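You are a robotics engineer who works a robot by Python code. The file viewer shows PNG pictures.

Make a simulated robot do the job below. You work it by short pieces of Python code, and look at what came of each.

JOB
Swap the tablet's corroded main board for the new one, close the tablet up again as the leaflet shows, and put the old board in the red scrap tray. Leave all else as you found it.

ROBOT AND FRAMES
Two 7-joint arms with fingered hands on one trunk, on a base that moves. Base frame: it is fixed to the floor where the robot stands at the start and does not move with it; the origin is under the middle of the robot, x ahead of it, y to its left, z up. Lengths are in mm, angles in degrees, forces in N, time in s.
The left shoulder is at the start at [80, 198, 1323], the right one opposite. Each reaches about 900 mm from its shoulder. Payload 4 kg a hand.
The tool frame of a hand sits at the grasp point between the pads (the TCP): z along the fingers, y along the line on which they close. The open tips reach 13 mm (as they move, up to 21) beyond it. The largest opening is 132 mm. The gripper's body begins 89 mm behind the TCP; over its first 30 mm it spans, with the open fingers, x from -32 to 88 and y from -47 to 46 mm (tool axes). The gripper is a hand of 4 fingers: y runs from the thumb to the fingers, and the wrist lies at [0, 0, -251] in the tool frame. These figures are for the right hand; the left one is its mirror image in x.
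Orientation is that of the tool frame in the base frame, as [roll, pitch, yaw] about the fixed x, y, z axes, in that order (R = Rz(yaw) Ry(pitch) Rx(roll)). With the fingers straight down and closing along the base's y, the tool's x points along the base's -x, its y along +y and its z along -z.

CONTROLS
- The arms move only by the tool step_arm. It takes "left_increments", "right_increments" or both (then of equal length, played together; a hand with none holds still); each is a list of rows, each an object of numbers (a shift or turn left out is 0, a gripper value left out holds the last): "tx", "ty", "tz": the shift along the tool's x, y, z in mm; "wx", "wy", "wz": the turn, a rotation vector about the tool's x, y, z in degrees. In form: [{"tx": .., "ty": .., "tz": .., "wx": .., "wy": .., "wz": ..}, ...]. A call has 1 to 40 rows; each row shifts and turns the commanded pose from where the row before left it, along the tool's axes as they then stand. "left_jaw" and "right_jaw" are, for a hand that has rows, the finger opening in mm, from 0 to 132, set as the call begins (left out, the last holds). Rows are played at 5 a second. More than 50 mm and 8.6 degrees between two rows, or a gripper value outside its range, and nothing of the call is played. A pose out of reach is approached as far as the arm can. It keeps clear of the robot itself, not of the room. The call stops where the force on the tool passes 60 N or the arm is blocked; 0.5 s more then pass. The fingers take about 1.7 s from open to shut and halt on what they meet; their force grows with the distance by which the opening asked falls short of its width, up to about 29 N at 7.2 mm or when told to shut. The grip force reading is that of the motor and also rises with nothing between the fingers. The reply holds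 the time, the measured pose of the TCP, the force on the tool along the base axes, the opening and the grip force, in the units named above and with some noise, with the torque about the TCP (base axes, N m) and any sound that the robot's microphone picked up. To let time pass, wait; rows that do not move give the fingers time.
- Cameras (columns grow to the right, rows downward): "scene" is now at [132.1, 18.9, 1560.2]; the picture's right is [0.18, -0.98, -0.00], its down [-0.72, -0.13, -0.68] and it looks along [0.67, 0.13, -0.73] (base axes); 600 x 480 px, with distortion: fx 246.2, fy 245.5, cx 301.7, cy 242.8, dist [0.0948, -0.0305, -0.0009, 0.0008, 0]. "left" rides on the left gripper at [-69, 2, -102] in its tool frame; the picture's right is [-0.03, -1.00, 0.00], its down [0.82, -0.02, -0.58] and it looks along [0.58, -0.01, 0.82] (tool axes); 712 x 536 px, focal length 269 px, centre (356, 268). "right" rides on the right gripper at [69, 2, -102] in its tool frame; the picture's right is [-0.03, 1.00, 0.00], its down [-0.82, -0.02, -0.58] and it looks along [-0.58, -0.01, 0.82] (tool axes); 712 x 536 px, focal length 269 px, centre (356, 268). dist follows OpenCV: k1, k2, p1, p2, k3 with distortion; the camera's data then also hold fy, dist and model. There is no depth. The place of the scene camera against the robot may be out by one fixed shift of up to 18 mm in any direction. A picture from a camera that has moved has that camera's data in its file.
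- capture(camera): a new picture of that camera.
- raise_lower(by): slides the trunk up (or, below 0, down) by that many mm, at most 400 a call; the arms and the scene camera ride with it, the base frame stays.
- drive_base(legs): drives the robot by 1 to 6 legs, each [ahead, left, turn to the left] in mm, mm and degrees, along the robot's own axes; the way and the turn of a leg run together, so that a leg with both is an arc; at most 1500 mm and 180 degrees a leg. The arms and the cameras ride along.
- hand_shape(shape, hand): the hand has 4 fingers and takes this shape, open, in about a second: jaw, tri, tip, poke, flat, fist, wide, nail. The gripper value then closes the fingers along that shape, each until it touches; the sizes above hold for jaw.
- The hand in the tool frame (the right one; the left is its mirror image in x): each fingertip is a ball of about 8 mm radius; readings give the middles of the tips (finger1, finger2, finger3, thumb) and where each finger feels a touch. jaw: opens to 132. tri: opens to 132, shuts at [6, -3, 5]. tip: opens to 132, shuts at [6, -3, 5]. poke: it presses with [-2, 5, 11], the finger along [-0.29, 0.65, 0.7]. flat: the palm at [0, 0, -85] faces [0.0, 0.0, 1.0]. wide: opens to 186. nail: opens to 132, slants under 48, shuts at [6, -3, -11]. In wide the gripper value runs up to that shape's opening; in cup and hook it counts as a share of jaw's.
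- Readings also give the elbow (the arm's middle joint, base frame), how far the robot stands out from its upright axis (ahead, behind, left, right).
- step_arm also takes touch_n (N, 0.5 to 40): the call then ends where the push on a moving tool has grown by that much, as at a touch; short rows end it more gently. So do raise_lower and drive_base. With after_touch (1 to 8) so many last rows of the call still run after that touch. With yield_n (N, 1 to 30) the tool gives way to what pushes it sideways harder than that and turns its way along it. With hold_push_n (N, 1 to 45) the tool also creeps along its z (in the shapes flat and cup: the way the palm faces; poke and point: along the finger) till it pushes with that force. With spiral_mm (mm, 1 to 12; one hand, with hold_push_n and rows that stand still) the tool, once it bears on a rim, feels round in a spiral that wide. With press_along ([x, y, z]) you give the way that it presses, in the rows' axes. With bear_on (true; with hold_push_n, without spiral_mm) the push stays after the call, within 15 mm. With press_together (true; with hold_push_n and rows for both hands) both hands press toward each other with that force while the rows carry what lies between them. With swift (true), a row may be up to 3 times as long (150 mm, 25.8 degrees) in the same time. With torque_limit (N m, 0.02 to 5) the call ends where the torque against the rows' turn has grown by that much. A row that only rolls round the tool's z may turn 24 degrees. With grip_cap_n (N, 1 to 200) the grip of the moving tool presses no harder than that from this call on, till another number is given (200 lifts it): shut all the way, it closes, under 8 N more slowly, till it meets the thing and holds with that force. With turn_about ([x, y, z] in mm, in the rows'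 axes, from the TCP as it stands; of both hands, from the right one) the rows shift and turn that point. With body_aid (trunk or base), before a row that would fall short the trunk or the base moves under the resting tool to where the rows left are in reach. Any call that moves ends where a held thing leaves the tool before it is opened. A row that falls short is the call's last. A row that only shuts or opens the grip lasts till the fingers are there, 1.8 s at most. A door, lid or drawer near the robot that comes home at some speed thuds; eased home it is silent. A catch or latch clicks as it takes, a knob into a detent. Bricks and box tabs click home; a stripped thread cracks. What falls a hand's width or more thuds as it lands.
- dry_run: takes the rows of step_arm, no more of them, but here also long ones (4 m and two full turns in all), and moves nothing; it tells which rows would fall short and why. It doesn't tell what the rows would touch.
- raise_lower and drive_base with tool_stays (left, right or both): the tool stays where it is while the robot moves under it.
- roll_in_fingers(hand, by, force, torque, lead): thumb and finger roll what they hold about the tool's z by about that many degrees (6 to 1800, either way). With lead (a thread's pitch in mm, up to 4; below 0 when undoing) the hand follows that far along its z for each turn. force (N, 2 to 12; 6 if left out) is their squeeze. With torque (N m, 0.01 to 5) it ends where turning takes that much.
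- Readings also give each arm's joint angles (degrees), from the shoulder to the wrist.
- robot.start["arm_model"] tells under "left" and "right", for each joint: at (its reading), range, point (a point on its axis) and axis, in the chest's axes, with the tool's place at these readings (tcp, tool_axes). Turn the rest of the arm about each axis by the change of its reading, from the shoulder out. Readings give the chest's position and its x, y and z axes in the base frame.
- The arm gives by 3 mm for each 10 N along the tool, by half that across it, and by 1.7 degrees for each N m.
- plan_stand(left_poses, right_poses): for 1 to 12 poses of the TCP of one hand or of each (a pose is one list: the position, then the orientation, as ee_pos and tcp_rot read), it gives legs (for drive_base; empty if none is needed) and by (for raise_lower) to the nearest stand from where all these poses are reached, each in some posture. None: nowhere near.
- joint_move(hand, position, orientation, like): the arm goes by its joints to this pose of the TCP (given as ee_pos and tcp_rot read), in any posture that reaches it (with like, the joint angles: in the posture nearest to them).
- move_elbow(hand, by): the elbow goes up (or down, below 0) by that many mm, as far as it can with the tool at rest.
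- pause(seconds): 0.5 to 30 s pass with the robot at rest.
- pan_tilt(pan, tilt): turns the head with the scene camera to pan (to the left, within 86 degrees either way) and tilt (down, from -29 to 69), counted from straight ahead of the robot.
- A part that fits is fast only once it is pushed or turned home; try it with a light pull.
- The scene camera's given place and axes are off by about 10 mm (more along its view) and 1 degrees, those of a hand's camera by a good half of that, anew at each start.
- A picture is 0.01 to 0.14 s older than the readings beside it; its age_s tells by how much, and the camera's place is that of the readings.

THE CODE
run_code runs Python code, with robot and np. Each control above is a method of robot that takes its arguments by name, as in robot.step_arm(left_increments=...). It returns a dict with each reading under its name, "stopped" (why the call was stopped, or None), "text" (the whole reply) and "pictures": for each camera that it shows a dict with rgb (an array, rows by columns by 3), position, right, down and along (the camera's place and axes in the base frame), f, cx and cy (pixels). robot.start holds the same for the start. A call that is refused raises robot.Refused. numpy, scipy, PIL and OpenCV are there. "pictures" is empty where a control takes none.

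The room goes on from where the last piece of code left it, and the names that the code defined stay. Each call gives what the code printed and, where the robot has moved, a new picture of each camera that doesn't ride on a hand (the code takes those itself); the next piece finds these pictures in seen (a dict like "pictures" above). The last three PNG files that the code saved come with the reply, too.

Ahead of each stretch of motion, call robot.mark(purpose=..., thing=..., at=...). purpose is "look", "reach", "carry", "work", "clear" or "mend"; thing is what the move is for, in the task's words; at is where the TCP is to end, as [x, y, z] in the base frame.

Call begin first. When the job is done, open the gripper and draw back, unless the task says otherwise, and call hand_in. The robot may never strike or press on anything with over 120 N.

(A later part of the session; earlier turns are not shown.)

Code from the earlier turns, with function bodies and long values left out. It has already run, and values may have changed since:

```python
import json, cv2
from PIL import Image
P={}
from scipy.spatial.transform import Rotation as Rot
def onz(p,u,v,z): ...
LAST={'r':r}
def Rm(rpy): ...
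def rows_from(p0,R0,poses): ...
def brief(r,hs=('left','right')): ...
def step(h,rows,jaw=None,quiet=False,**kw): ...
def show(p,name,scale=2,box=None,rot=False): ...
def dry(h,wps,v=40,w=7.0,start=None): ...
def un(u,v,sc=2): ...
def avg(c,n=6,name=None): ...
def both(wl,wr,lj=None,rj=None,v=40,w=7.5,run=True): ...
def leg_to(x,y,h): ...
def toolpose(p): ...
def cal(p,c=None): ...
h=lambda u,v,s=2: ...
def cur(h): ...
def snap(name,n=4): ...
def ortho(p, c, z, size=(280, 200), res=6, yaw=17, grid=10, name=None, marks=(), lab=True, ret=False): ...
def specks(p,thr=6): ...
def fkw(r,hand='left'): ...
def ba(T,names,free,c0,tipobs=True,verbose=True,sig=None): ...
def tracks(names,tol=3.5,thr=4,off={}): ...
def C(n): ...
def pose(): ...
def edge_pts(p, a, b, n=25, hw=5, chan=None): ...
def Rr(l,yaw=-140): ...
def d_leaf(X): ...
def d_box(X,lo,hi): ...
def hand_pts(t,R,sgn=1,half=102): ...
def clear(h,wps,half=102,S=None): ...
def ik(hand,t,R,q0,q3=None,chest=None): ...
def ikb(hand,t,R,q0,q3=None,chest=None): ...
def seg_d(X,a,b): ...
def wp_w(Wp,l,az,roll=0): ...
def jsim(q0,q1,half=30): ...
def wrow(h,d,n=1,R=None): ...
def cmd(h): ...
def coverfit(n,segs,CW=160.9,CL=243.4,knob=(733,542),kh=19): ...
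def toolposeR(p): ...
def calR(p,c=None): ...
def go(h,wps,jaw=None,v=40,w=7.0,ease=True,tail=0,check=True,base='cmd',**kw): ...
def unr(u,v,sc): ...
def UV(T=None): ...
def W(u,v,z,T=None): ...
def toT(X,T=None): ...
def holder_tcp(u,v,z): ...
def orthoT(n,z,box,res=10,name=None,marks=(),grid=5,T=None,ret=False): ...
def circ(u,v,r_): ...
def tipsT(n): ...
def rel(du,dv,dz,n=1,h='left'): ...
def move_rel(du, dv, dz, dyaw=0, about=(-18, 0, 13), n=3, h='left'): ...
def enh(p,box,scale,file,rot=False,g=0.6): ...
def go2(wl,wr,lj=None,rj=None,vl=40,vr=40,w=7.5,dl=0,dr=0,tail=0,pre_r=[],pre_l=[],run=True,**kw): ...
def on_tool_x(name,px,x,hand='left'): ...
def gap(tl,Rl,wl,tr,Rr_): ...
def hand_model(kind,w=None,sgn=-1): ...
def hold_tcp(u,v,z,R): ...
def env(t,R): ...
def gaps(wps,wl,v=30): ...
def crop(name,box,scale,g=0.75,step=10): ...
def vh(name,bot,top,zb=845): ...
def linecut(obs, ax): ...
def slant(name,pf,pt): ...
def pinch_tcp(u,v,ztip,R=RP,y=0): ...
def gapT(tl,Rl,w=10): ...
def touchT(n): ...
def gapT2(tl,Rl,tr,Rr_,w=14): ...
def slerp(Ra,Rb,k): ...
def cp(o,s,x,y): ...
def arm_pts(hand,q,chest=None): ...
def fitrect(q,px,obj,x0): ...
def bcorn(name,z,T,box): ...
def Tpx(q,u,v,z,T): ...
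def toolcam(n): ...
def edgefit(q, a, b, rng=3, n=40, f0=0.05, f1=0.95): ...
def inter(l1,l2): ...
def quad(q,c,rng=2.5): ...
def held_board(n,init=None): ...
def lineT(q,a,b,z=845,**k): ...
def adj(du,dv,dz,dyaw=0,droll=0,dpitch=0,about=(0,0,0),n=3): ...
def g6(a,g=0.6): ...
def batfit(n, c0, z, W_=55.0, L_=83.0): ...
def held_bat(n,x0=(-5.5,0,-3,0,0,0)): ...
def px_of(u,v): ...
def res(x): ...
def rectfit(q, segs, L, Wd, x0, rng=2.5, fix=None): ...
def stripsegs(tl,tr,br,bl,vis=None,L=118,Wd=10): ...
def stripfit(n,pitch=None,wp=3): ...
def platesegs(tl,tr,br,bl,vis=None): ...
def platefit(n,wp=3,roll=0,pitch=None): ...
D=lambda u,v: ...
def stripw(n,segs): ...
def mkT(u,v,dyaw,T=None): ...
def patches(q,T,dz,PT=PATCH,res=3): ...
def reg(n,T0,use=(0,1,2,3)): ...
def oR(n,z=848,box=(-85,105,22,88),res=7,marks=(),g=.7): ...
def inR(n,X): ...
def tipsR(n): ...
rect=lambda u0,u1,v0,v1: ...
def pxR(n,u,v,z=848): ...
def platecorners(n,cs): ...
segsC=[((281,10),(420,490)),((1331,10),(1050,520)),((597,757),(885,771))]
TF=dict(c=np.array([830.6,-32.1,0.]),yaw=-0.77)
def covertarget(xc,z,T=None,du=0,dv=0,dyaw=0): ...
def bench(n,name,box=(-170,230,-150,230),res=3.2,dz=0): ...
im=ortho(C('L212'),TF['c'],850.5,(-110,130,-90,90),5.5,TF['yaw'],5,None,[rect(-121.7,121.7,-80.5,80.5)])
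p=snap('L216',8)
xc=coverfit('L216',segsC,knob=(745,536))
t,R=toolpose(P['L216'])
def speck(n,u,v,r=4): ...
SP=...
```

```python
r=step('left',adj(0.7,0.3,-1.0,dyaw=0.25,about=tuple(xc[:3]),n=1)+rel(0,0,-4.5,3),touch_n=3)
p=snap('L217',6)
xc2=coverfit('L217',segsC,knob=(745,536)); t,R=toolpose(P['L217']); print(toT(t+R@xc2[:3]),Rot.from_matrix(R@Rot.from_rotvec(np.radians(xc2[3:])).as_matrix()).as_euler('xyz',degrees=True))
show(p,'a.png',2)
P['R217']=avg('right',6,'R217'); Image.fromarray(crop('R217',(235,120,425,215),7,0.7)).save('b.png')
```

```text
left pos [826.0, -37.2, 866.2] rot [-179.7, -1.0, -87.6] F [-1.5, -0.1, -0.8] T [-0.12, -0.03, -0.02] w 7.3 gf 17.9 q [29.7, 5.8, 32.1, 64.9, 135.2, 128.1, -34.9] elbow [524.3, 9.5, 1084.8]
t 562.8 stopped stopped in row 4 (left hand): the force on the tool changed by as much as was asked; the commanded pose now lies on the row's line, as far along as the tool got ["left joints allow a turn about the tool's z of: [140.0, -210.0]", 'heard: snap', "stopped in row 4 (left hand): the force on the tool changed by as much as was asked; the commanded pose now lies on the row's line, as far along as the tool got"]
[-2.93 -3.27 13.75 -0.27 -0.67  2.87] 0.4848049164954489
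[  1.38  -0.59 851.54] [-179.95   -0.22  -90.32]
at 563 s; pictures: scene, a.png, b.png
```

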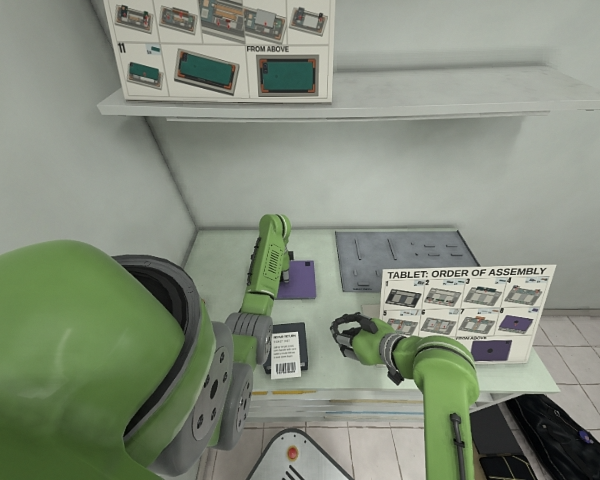

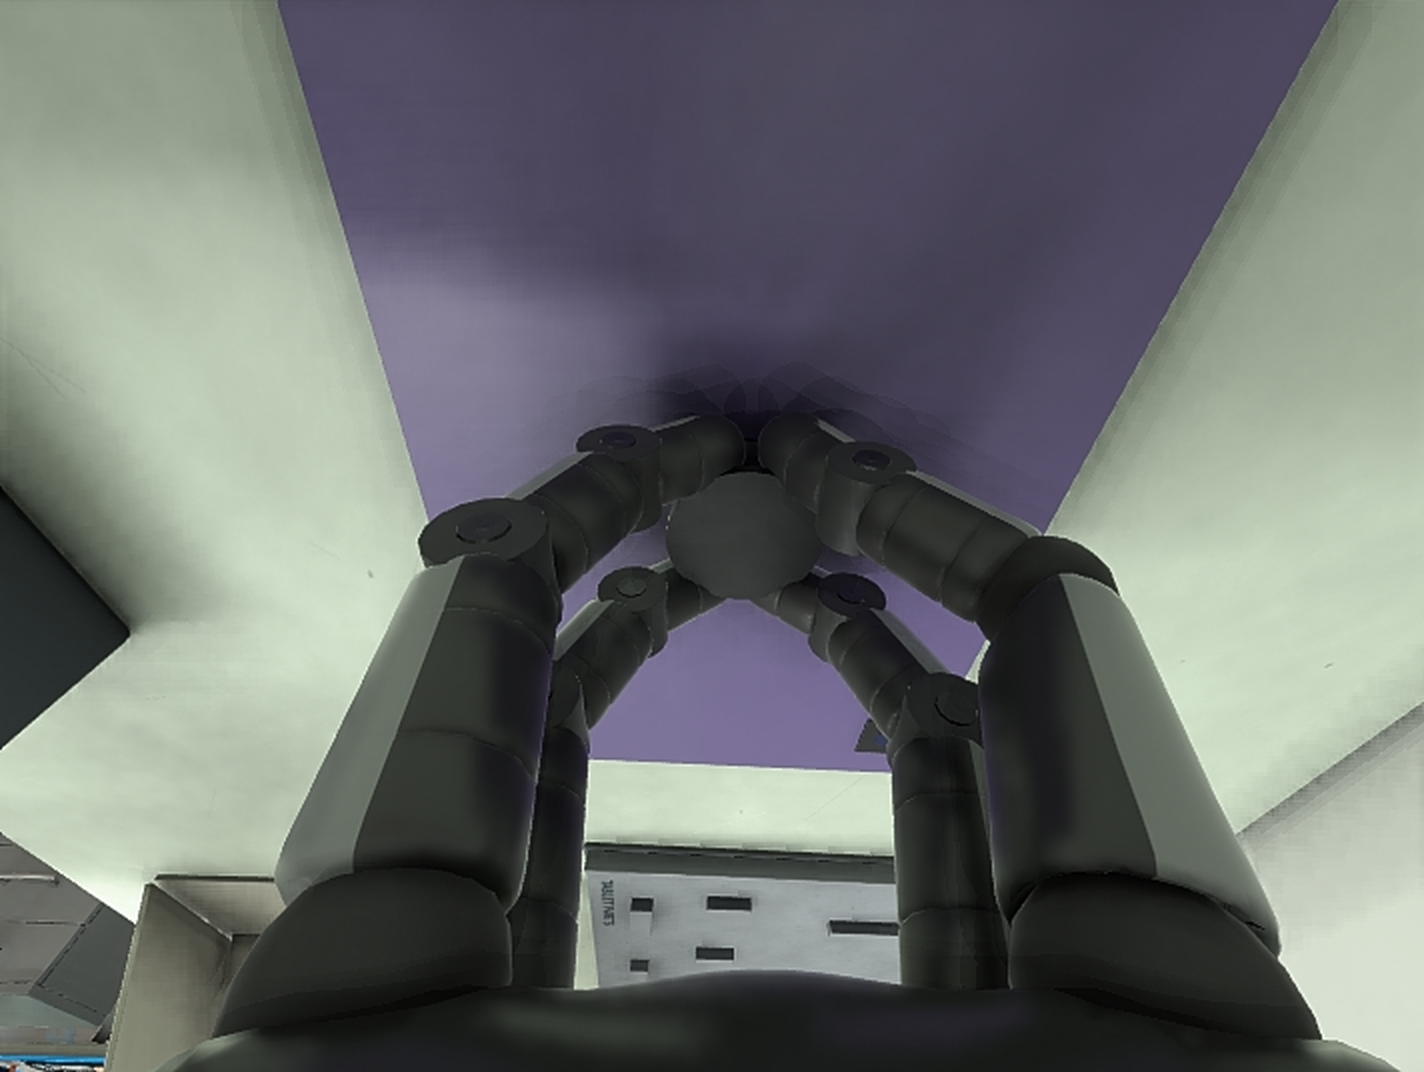

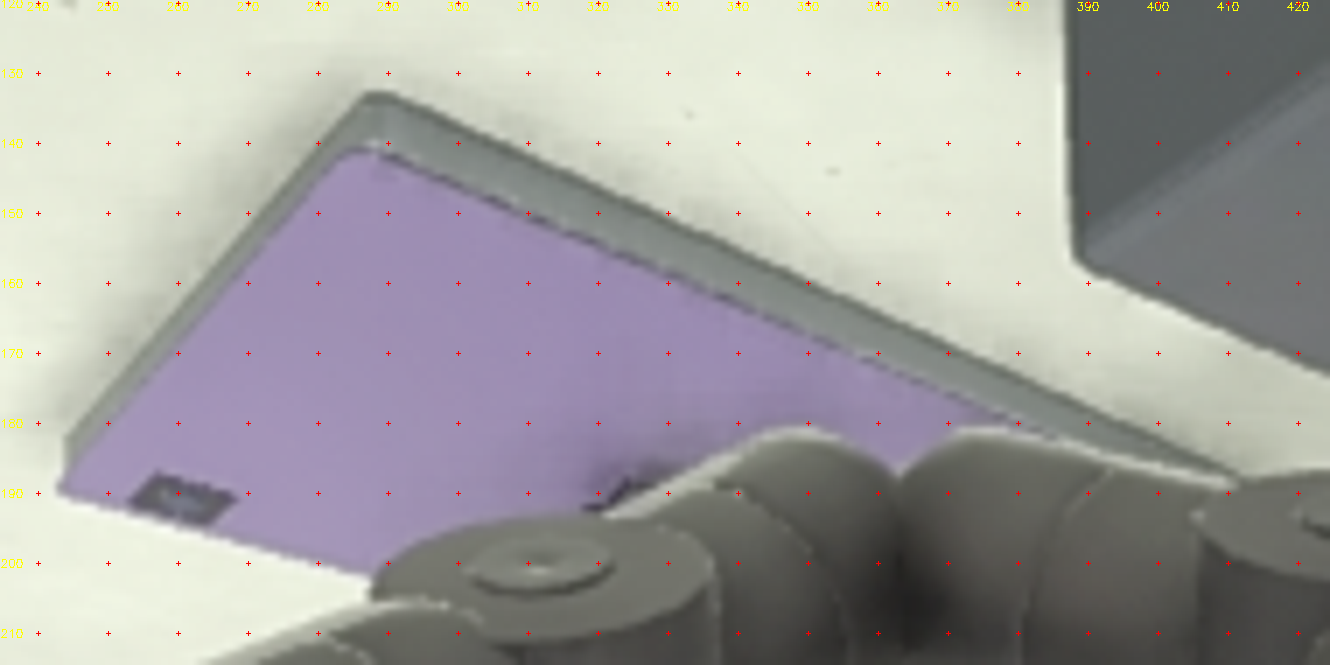

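```python
robot.mark(purpose='work',thing='back cover',at=W(3,-4,864).round(0).tolist())
r=step('left',adj(-1.6,-0.6,0,dyaw=-0.45,about=tuple(xc[:3]),n=2))
P['R218']=avg('right',6,'R218')
r=step('left',[{}]*4,hold_push_n=10)
p=snap('L219',6)
xc2=coverfit('L219',segsC,knob=(745,536)); t,R=toolpose(P['L219']); print(toT(t+R@xc2[:3]),Rot.from_matrix(R@Rot.from_rotvec(np.radians(xc2[3:])).as_matrix()).as_euler('xyz',degrees=True))
show(p,'a.png',2)
P['R219']=avg('right',6,'R219'); Image.fromarray(np.vstack([crop('R218',(235,120,425,215),7,0.7),crop('R219',(235,120,425,215),7,0.7)])).save('b.png')
```

```text
left pos [825.9, -35.7, 866.1] rot [-179.6, -0.9, -88.0] F [0.3, -0.8, -0.3] T [-0.2, -0.09, 0.03] w 7.3 gf 18.1 q [29.7, 5.5, 32.3, 65.1, 135.0, 128.1, -35.4] elbow [518.3, 11.2, 1086.0]
t 563.6 stopped None ["left joints allow a turn about the tool's z of: [140.0, -210.0]"]
left pos [825.8, -35.5, 865.9] rot [-179.4, -0.9, -88.0] F [0.1, -1.3, 8.7] T [-0.18, -0.05, 0.05] w 7.7 gf 18.0 q [29.7, 5.8, 31.9, 65.0, 135.4, 127.5, -35.0] elbow [518.3, 11.2, 1086.0]
t 564.6 stopped None ["left joints allow a turn about the tool's z of: [140.0, -210.0]"]
[-2.94 -3.23 13.62 -0.53 -0.47  2.65] 0.6423719608585721
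[  0.5   -0.98 851.91] [-179.98   -0.36  -90.6 ]
at 565 s; pictures: scene, a.png, b.png
```

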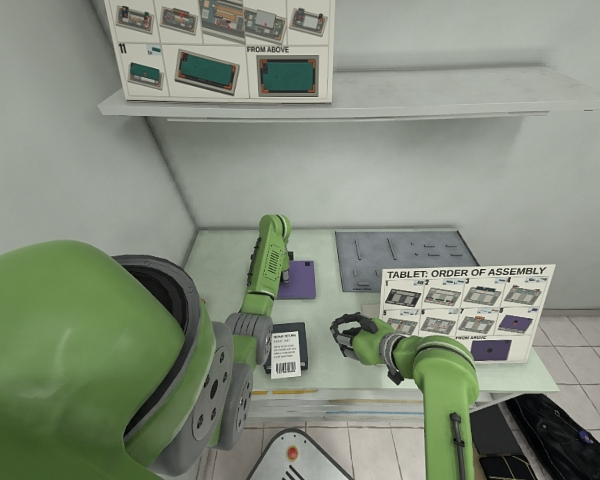

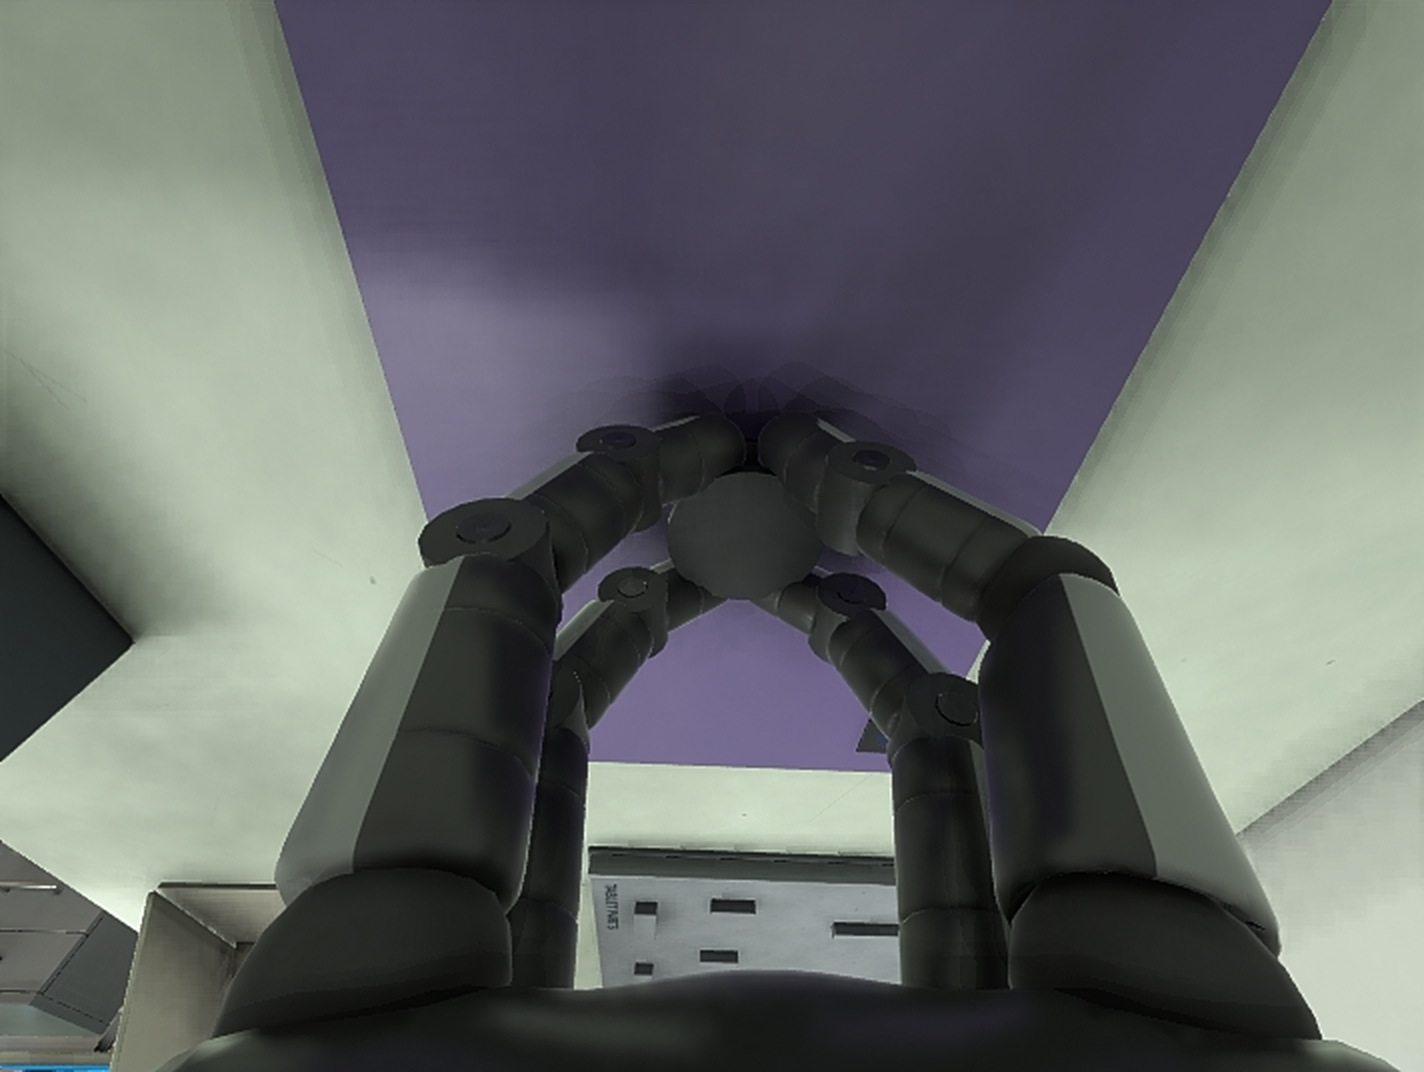

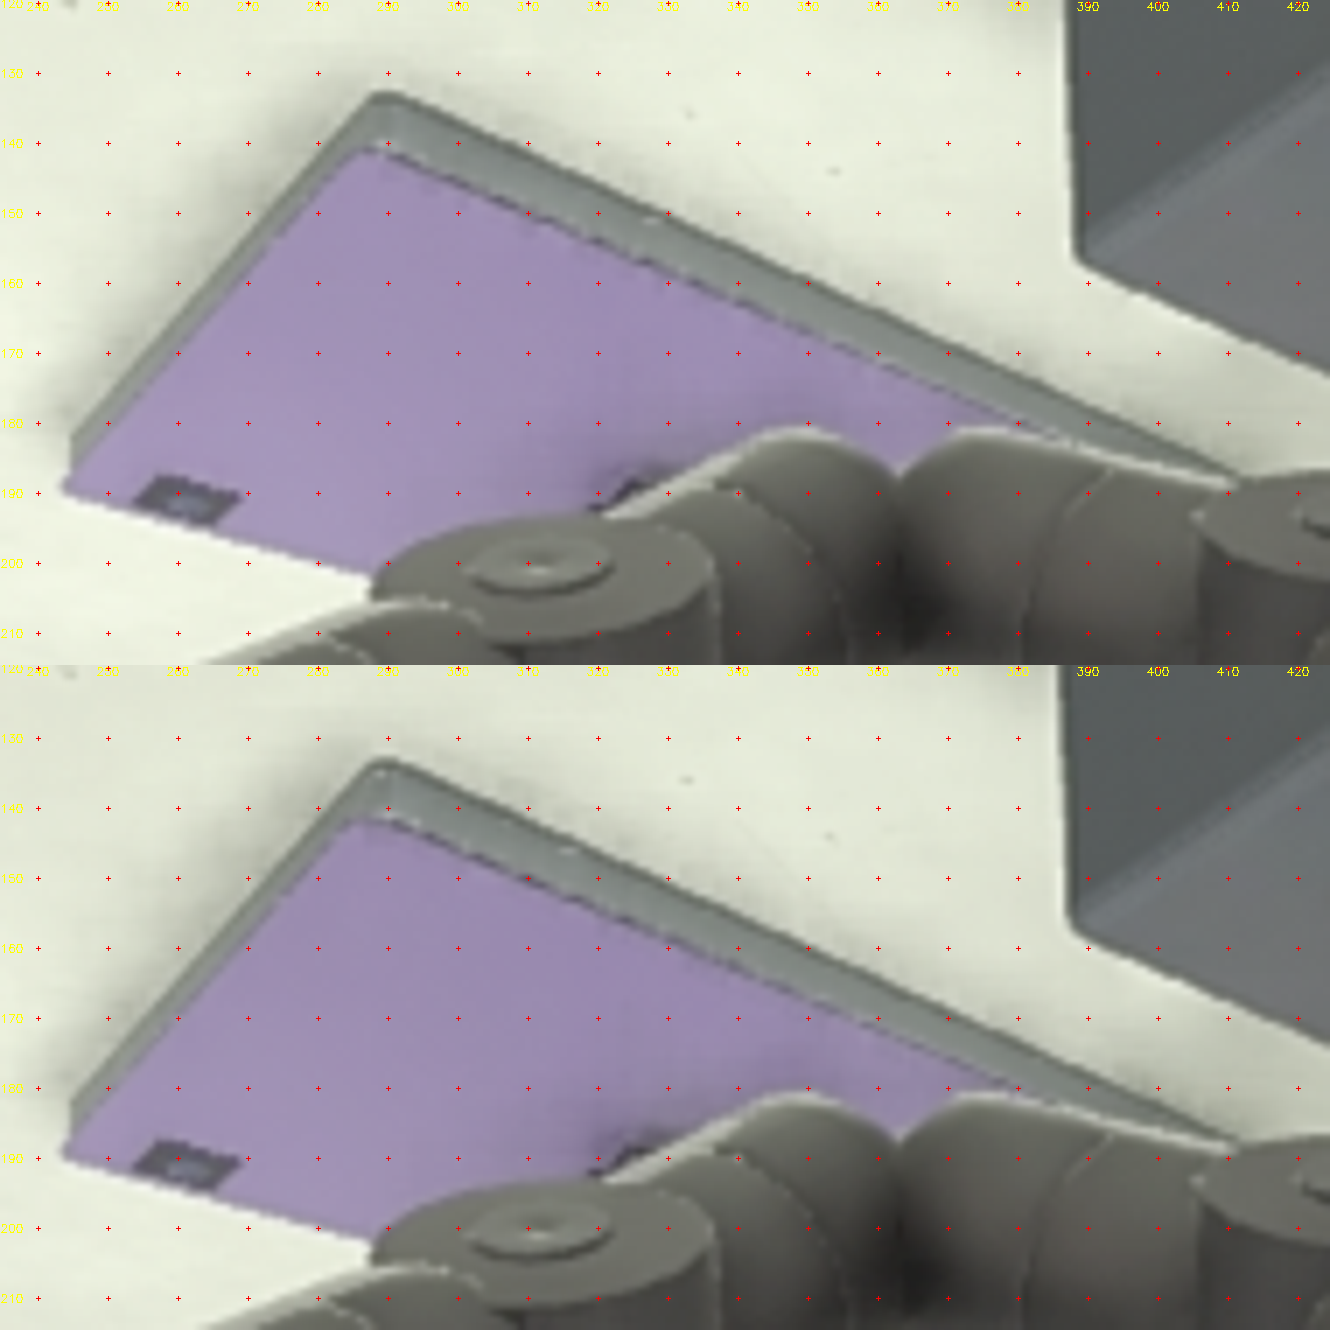

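```python
T_orig=dict(c=np.array([917.8,-79.1,0.]),yaw=16.2)
tg,Rt=covertarget(xc2,852,T_orig); print(tg,Rot.from_matrix(Rt).as_euler('xyz',degrees=True))
print(dry('left',[(cur('left')[0]+[0,0,12],cur('left')[1]),(tg+[0,0,12],Rt),(tg-[0,0,3],Rt)],v=15,w=4))
robot.mark(purpose='carry',thing='tablet',at=tg.round(0).tolist())
r=step('left',wrow('left',[0,0,3])+wrow('left',[0,0,4])+wrow('left',[0,0,5])+wrow('left',[0,0,3])+[{},{}])
P['R220']=avg('right',6,'R220'); Image.fromarray(np.vstack([crop('R220',(235,120,425,215),7,0.7),crop('R219',(235,120,425,215),7,0.7)])).save('b.png')
p=snap('L220',4); print(p['tips'])
```

```text
[915.54 -82.86 865.61] [-179.48   -0.48  -71.15]
(11, 'every row is in reach')
left pos [825.1, -35.9, 874.4] rot [-179.8, -0.6, -87.9] F [0.4, 0.5, -4.8] T [-0.01, 0.01, 0.0] w 7.4 gf 17.5 q [29.7, 5.0, 33.8, 65.2, 133.2, 130.4, -36.9] elbow [520.8, 10.1, 1088.1]
t 565.9 stopped None ["left joints allow a turn about the tool's z of: [140.0, -210.0]"]
[[-18.3   5.1   3.6]
 [ 18.5   5.2   4.7]
 [ 18.  -11.3   5.2]
 [-19.6 -13.    4.1]]
at 566 s; pictures: scene, b.png
```

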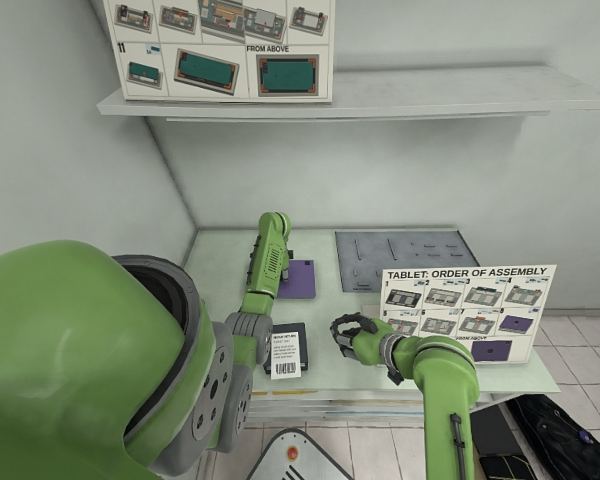

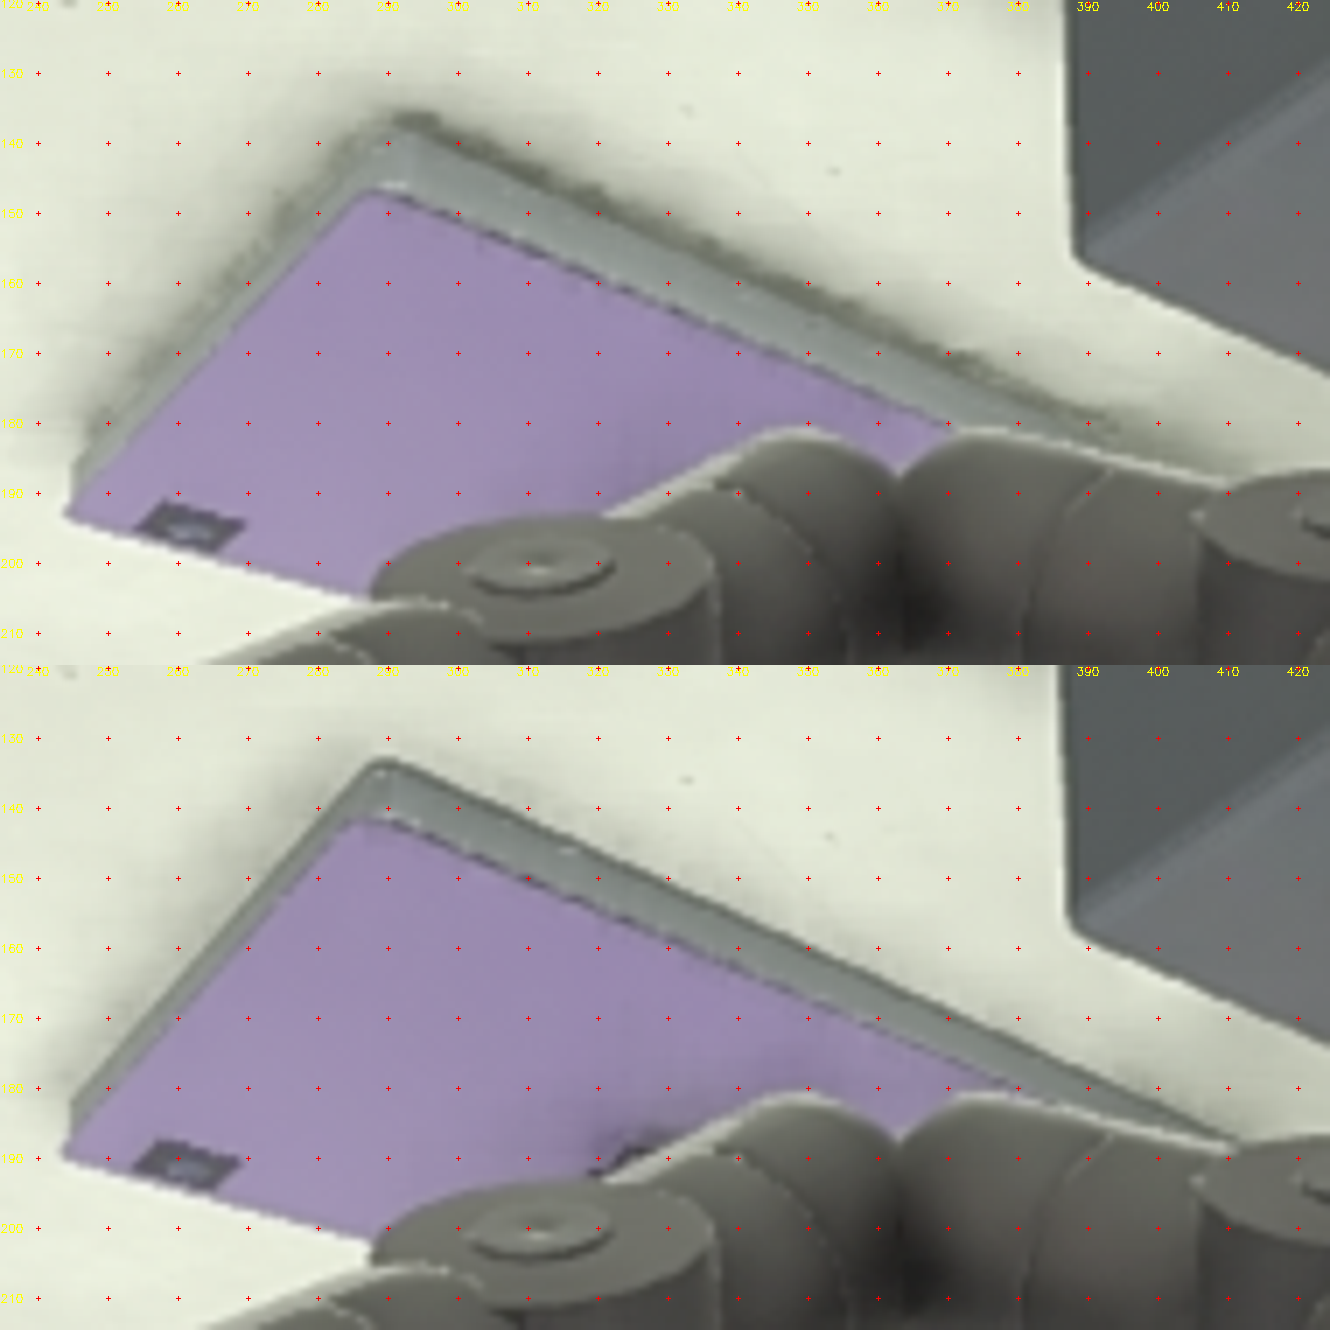

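```python
ims=[]
for k in ['R2','R4','R5','R6','R7','R8']:
    im=Image.fromarray(P[k]['rgb']); a=np.array(im).copy(); cv2.putText(a,k,(10,30),0,1,(255,0,0),2); ims.append(a)
Image.fromarray(np.vstack([np.hstack(ims[i:i+2]) for i in (0,2,4)])).save('a.png')
SP['L217']=[(370,574),(741,811),(1182,661),(1328,665)]
for z in (839,840,841): print(z,[toT(onz(C('L217'),*speck('L217',*a),z))[:2].round(1).tolist() for a in SP['L217']])
```

```text
839 [[48.8, -110.4], [183.5, 20.9], [64.5, 162.7], [62.2, 215.1]]
840 [[47.9, -109.6], [181.5, 20.6], [63.5, 161.3], [61.2, 213.3]]
841 [[47.0, -108.8], [179.6, 20.3], [62.4, 159.9], [60.2, 211.5]]
at 566 s; pictures: a.png
```

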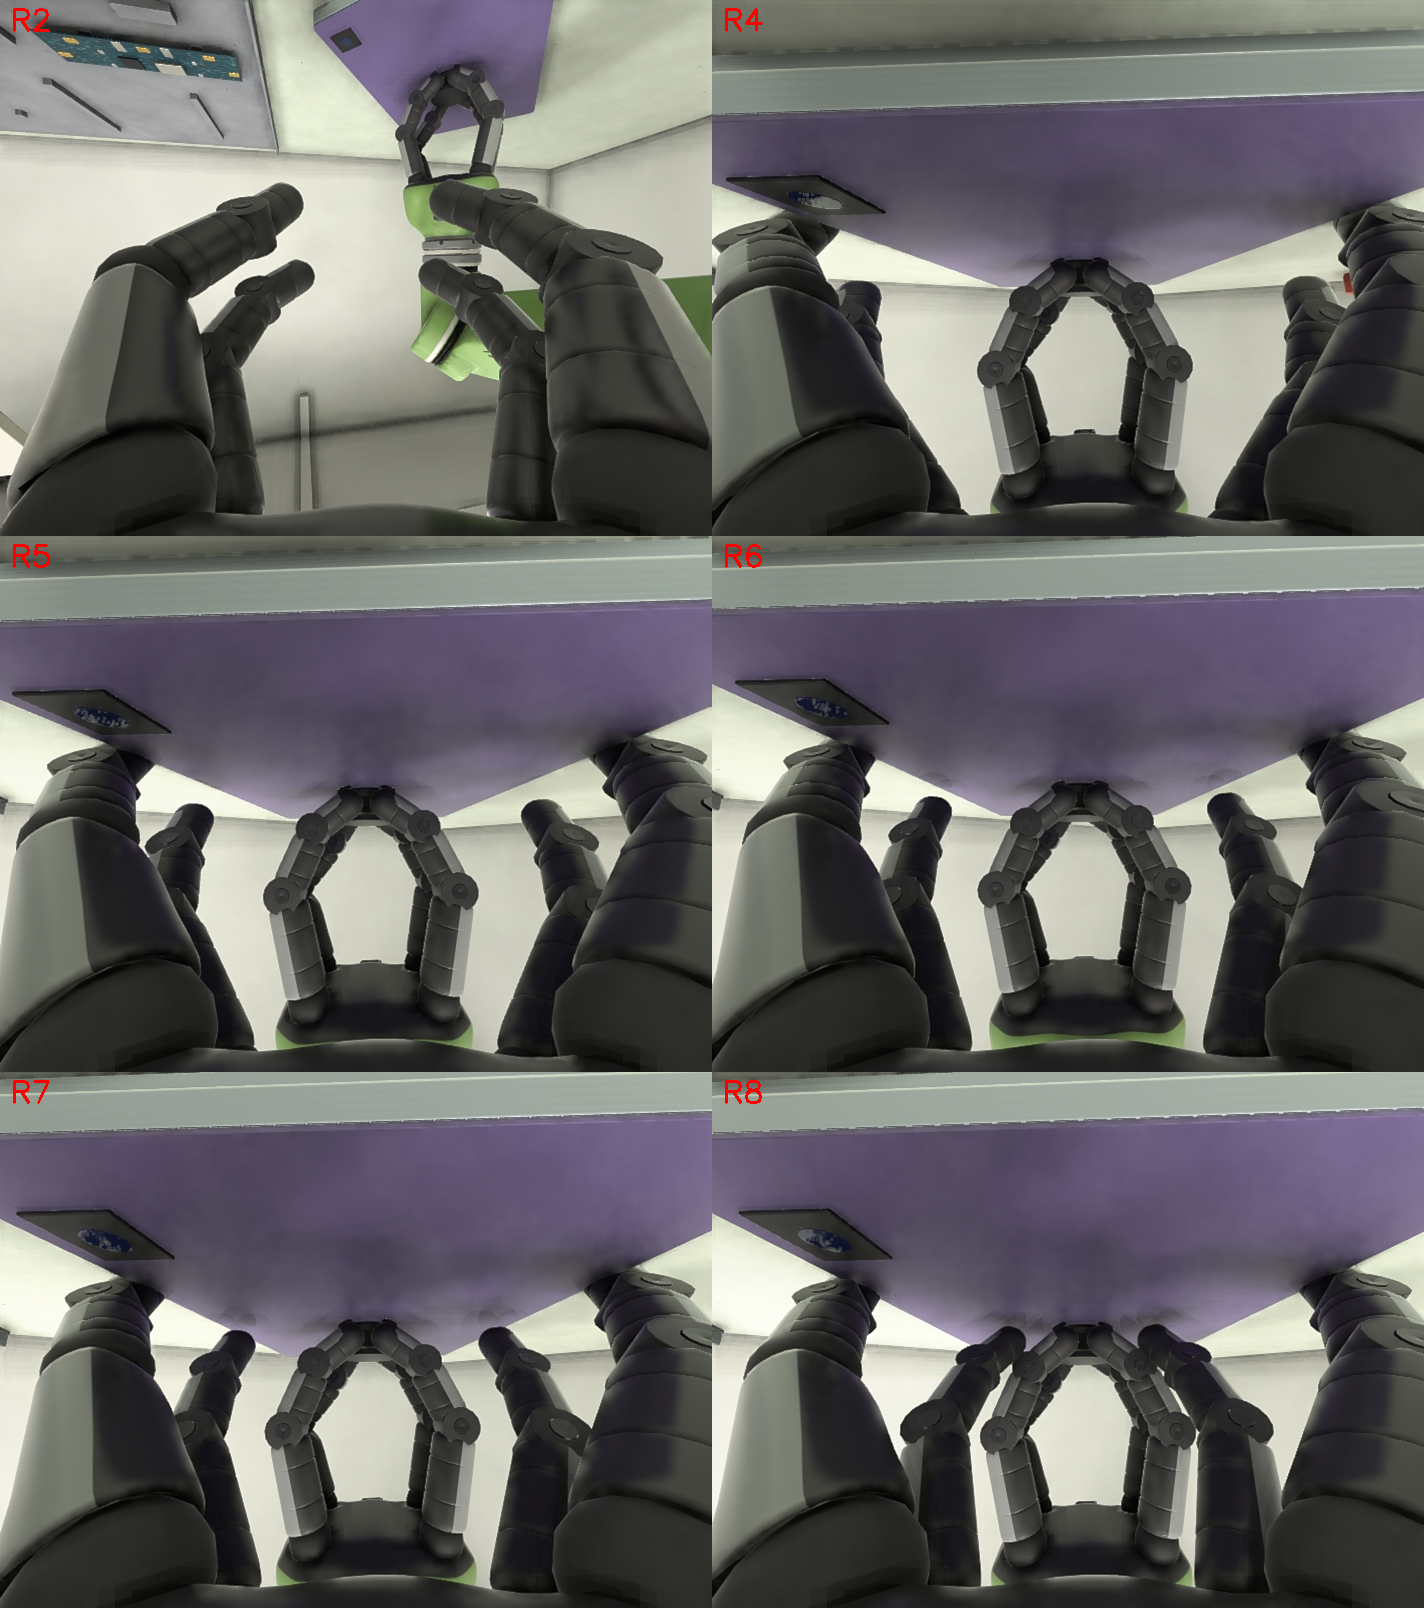

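```python
xc3=coverfit('L220',segsC,knob=(745,536))
tg,Rt=covertarget(xc3,852,T_orig); print(tg,Rot.from_matrix(Rt).as_euler('xyz',degrees=True))
p0=cmd('left'); R0=cur('left')[1]
wps=[(p0+0.2*(tg-p0)*[1,1,0]+[0,0,5],slerp(R0,Rt,0.2)),(p0+0.85*(tg-p0)*[1,1,0]+[0,0,4],slerp(R0,Rt,0.9)),(tg+[0,0,6],Rt)]
r=go('left',wps,v=14,w=3.5)
r=step('left',wrow('left',[0,0,-9],5),touch_n=4.2)
r=robot.pause(seconds=0.5); LAST['r']=r; brief(r,('left',))
p=snap('L221',4); show(p,'a.png',2)
```

```text
[-2.93 -3.21 13.68 -0.55 -0.56  2.73] 0.5532298197173446
[915.55 -82.83 865.68] [-179.47   -0.57  -71.07]
left pos [915.6, -83.2, 870.5] rot [-179.7, -0.5, -70.7] F [-0.5, -0.7, -5.4] T [-0.04, 0.02, 0.0] w 7.3 gf 18.0 q [26.0, 33.0, 15.4, 45.9, 142.3, 114.6, -6.8] elbow [610.3, -18.6, 1136.9]
t 568.5 stopped None ["left joints allow a turn about the tool's z of: [170.0, -180.0]"]
left pos [916.3, -83.3, 865.8] rot [-179.2, -0.8, -70.7] F [-0.4, -0.4, -4.6] T [-0.08, -0.08, -0.04] w 7.3 gf 18.0 q [26.0, 32.7, 14.8, 46.3, 143.1, 113.1, -6.1] elbow [606.9, -16.6, 1134.7]
t 570.1 stopped stopped in row 5 (left hand): the force on the tool changed by as much as was asked; the commanded pose now lies on the row's line, as far along as the tool got ["left joints allow a turn about the tool's z of: [170.0, -180.0]", "stopped in row 5 (left hand): the force on the tool changed by as much as was asked; the commanded pose now lies on the row's line, as far along as the tool got"]
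left pos [916.0, -83.2, 865.8] rot [-179.2, -0.8, -70.7] F [-0.2, 0.6, -4.7] T [-0.04, -0.03, 0.0] w 7.3 gf 17.2 q [26.0, 32.6, 14.8, 46.3, 143.1, 113.1, -6.0] elbow [606.9, -16.6, 1134.7]
t 570.6 stopped None []
at 571 s; pictures: scene, a.png
```

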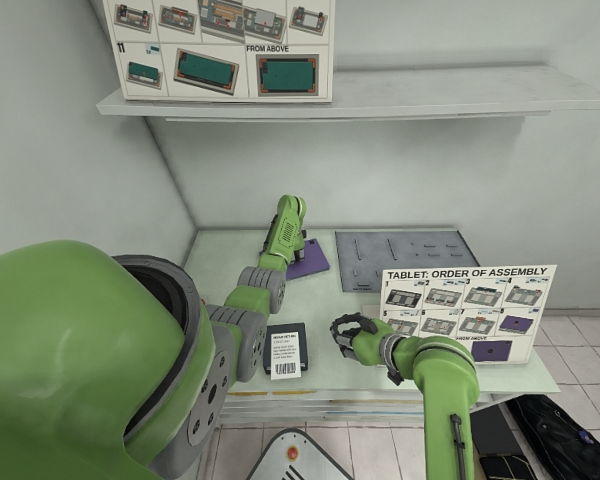

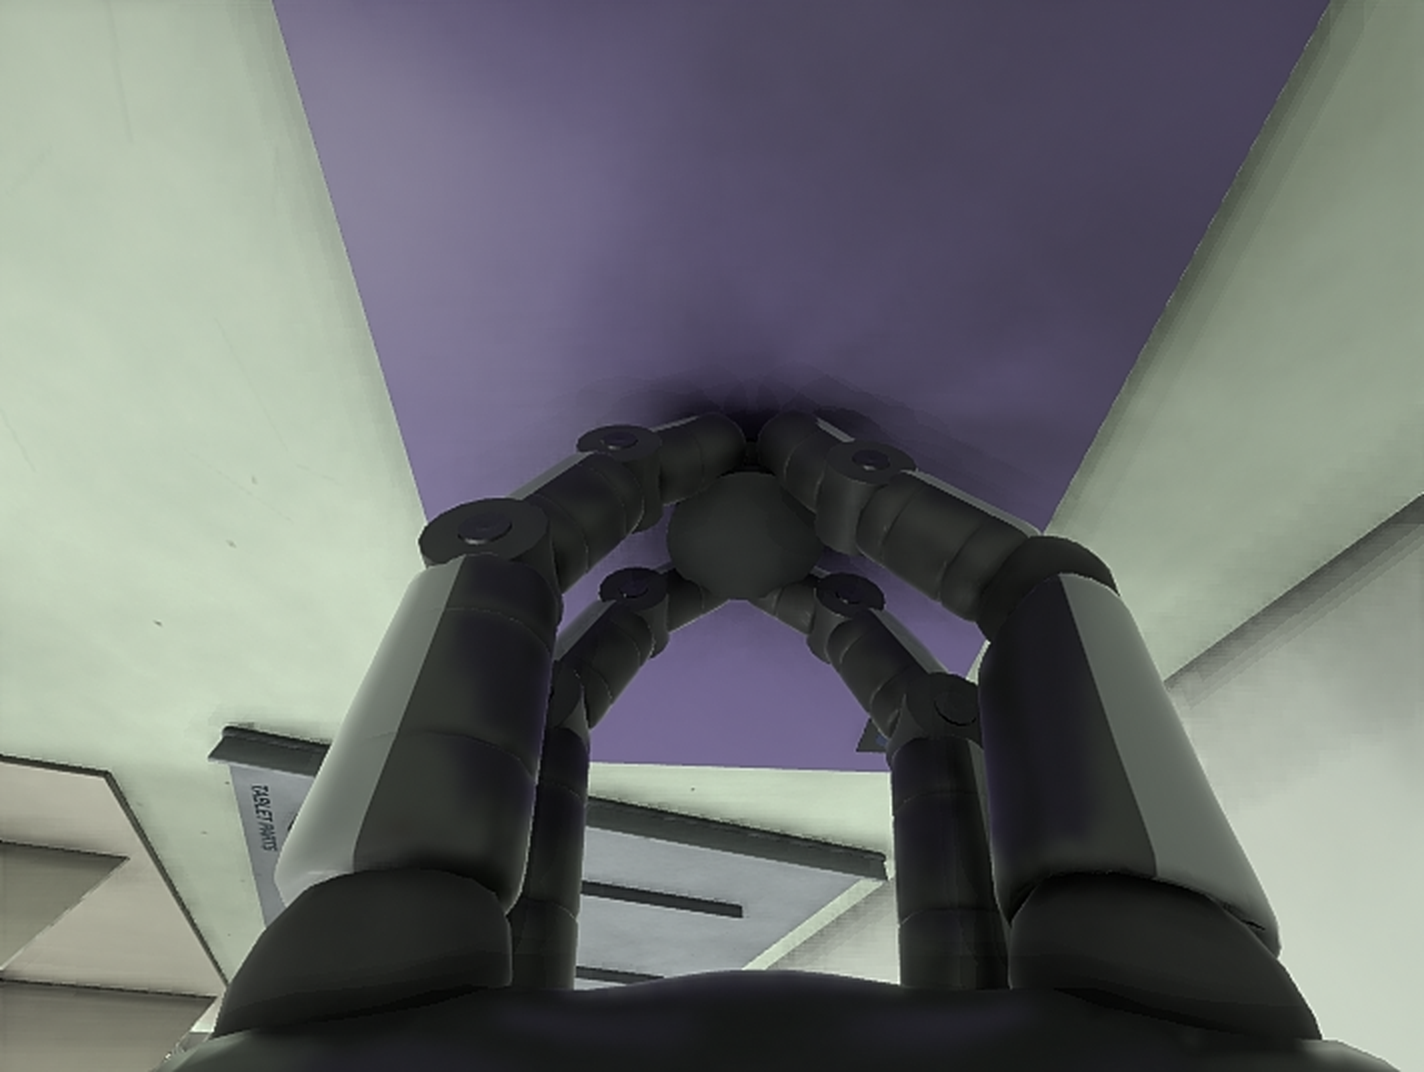

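```python
r=step('left',wrow('left',[0,0,-1.5])+[{},{}])
if r['left_ft_force'][2]<-2.8: r=step('left',wrow('left',[0,0,-0.8])+[{},{}])
robot.mark(purpose='clear',thing='tablet',at=[900,-70,930])
r=step('left',[{}]+wrow('left',[0,0,0.8])+wrow('left',[0,0,0.8])+[{}],jaw=56)
print(r['left_fingertips'],r.get('left_touch'))
p=snap('L222',4); show(p,'a.png',2); print(p['tips'])
```

```text
left pos [916.0, -83.2, 865.8] rot [-179.2, -0.8, -70.7] F [-0.1, -0.4, -2.6] T [-0.07, -0.05, 0.01] w 7.3 gf 18.4 q [26.0, 32.6, 14.8, 46.3, 143.2, 113.0, -6.0] elbow [606.9, -16.6, 1134.7]
t 571.3 stopped None ["left joints allow a turn about the tool's z of: [170.0, -180.0]"]
left pos [915.1, -82.2, 867.4] rot [-179.4, -0.7, -70.7] F [-1.7, -0.5, 3.3] T [0.06, 0.15, 0.02] w 55.6 gf 0.1 q [25.9, 32.9, 14.8, 46.0, 142.9, 113.4, -6.1] elbow [606.7, -18.5, 1136.2]
t 573.2 stopped None ["left joints allow a turn about the tool's z of: [170.0, -180.0]"]
[[-17.0, 35.0, 5.1], [18.1, 36.2, 4.6], [18.1, -35.9, 6.0], [-19.5, -35.6, 5.7]] [[-20.1, 34.9, 13.7], None, None, None]
[[-17.   35.    5.1]
 [ 18.1  36.2   4.6]
 [ 18.1 -35.9   6. ]
 [-19.5 -35.6   5.7]]
at 573 s; pictures: scene, a.png
```

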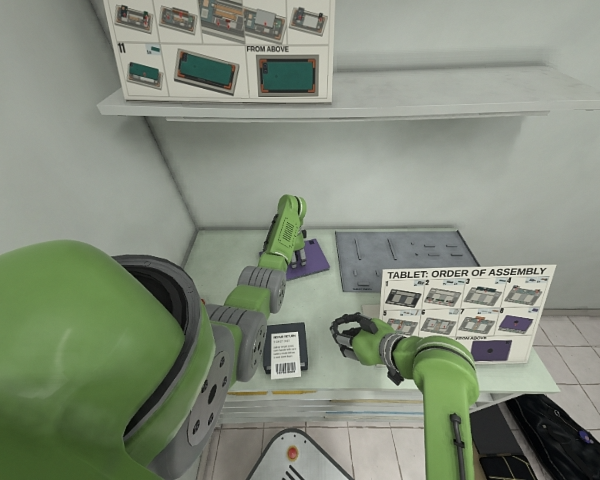

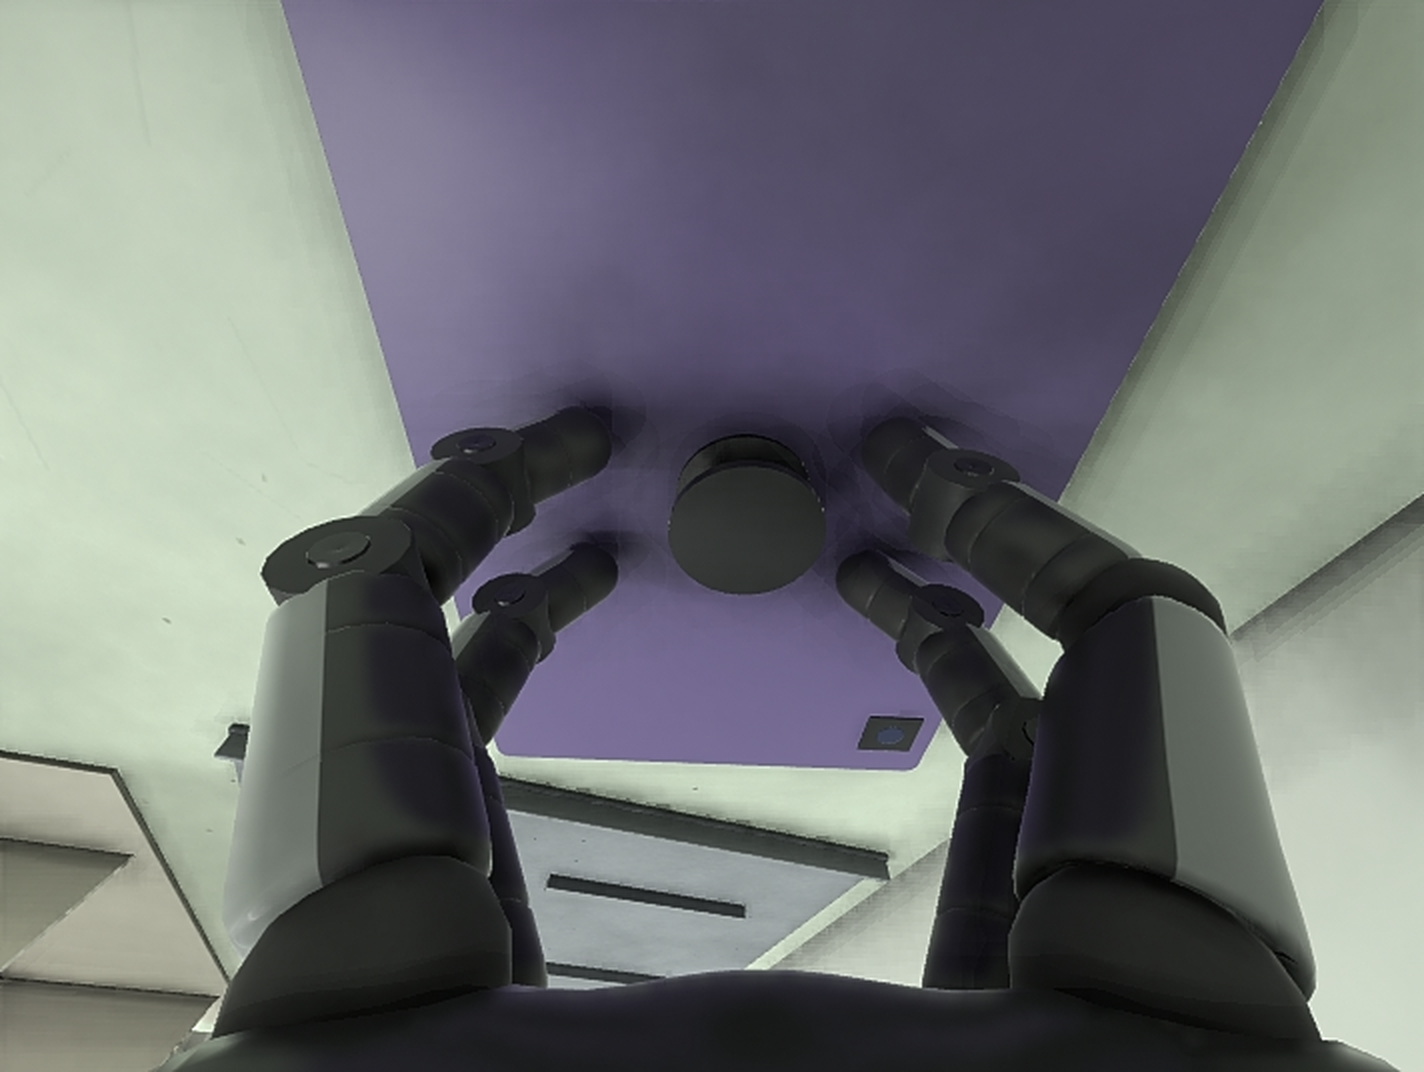

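```python
p0=cmd('left'); R0=cur('left')[1]; Rl=Rm([180,0,-71])
robot.mark(purpose='clear',thing='tablet',at=[720,70,1000])
r=go('left',[(p0+[0,0,32],R0),(np.array([845,-12,935.]),Rl)],v=25,tail=1)
p=snap('L223',8); show(p,'a.png',2)
P['R223']=avg('right',6,'R223'); Image.fromarray(crop('R223',(185,130,385,230),7,0.7)).save('b.png')
```

```text
left pos [843.8, -11.0, 934.8] rot [-179.9, -0.3, -71.2] F [0.0, -0.3, 0.1] T [0.01, 0.0, -0.02] w 55.3 gf 0.0 q [32.7, 7.4, 41.6, 61.8, 123.9, 143.1, -32.2] elbow [546.1, 15.8, 1112.9]
t 575.2 stopped None ["left joints allow a turn about the tool's z of: [150.0, -220.0]", 'heard: pop']
at 575 s; pictures: scene, a.png, b.png
```

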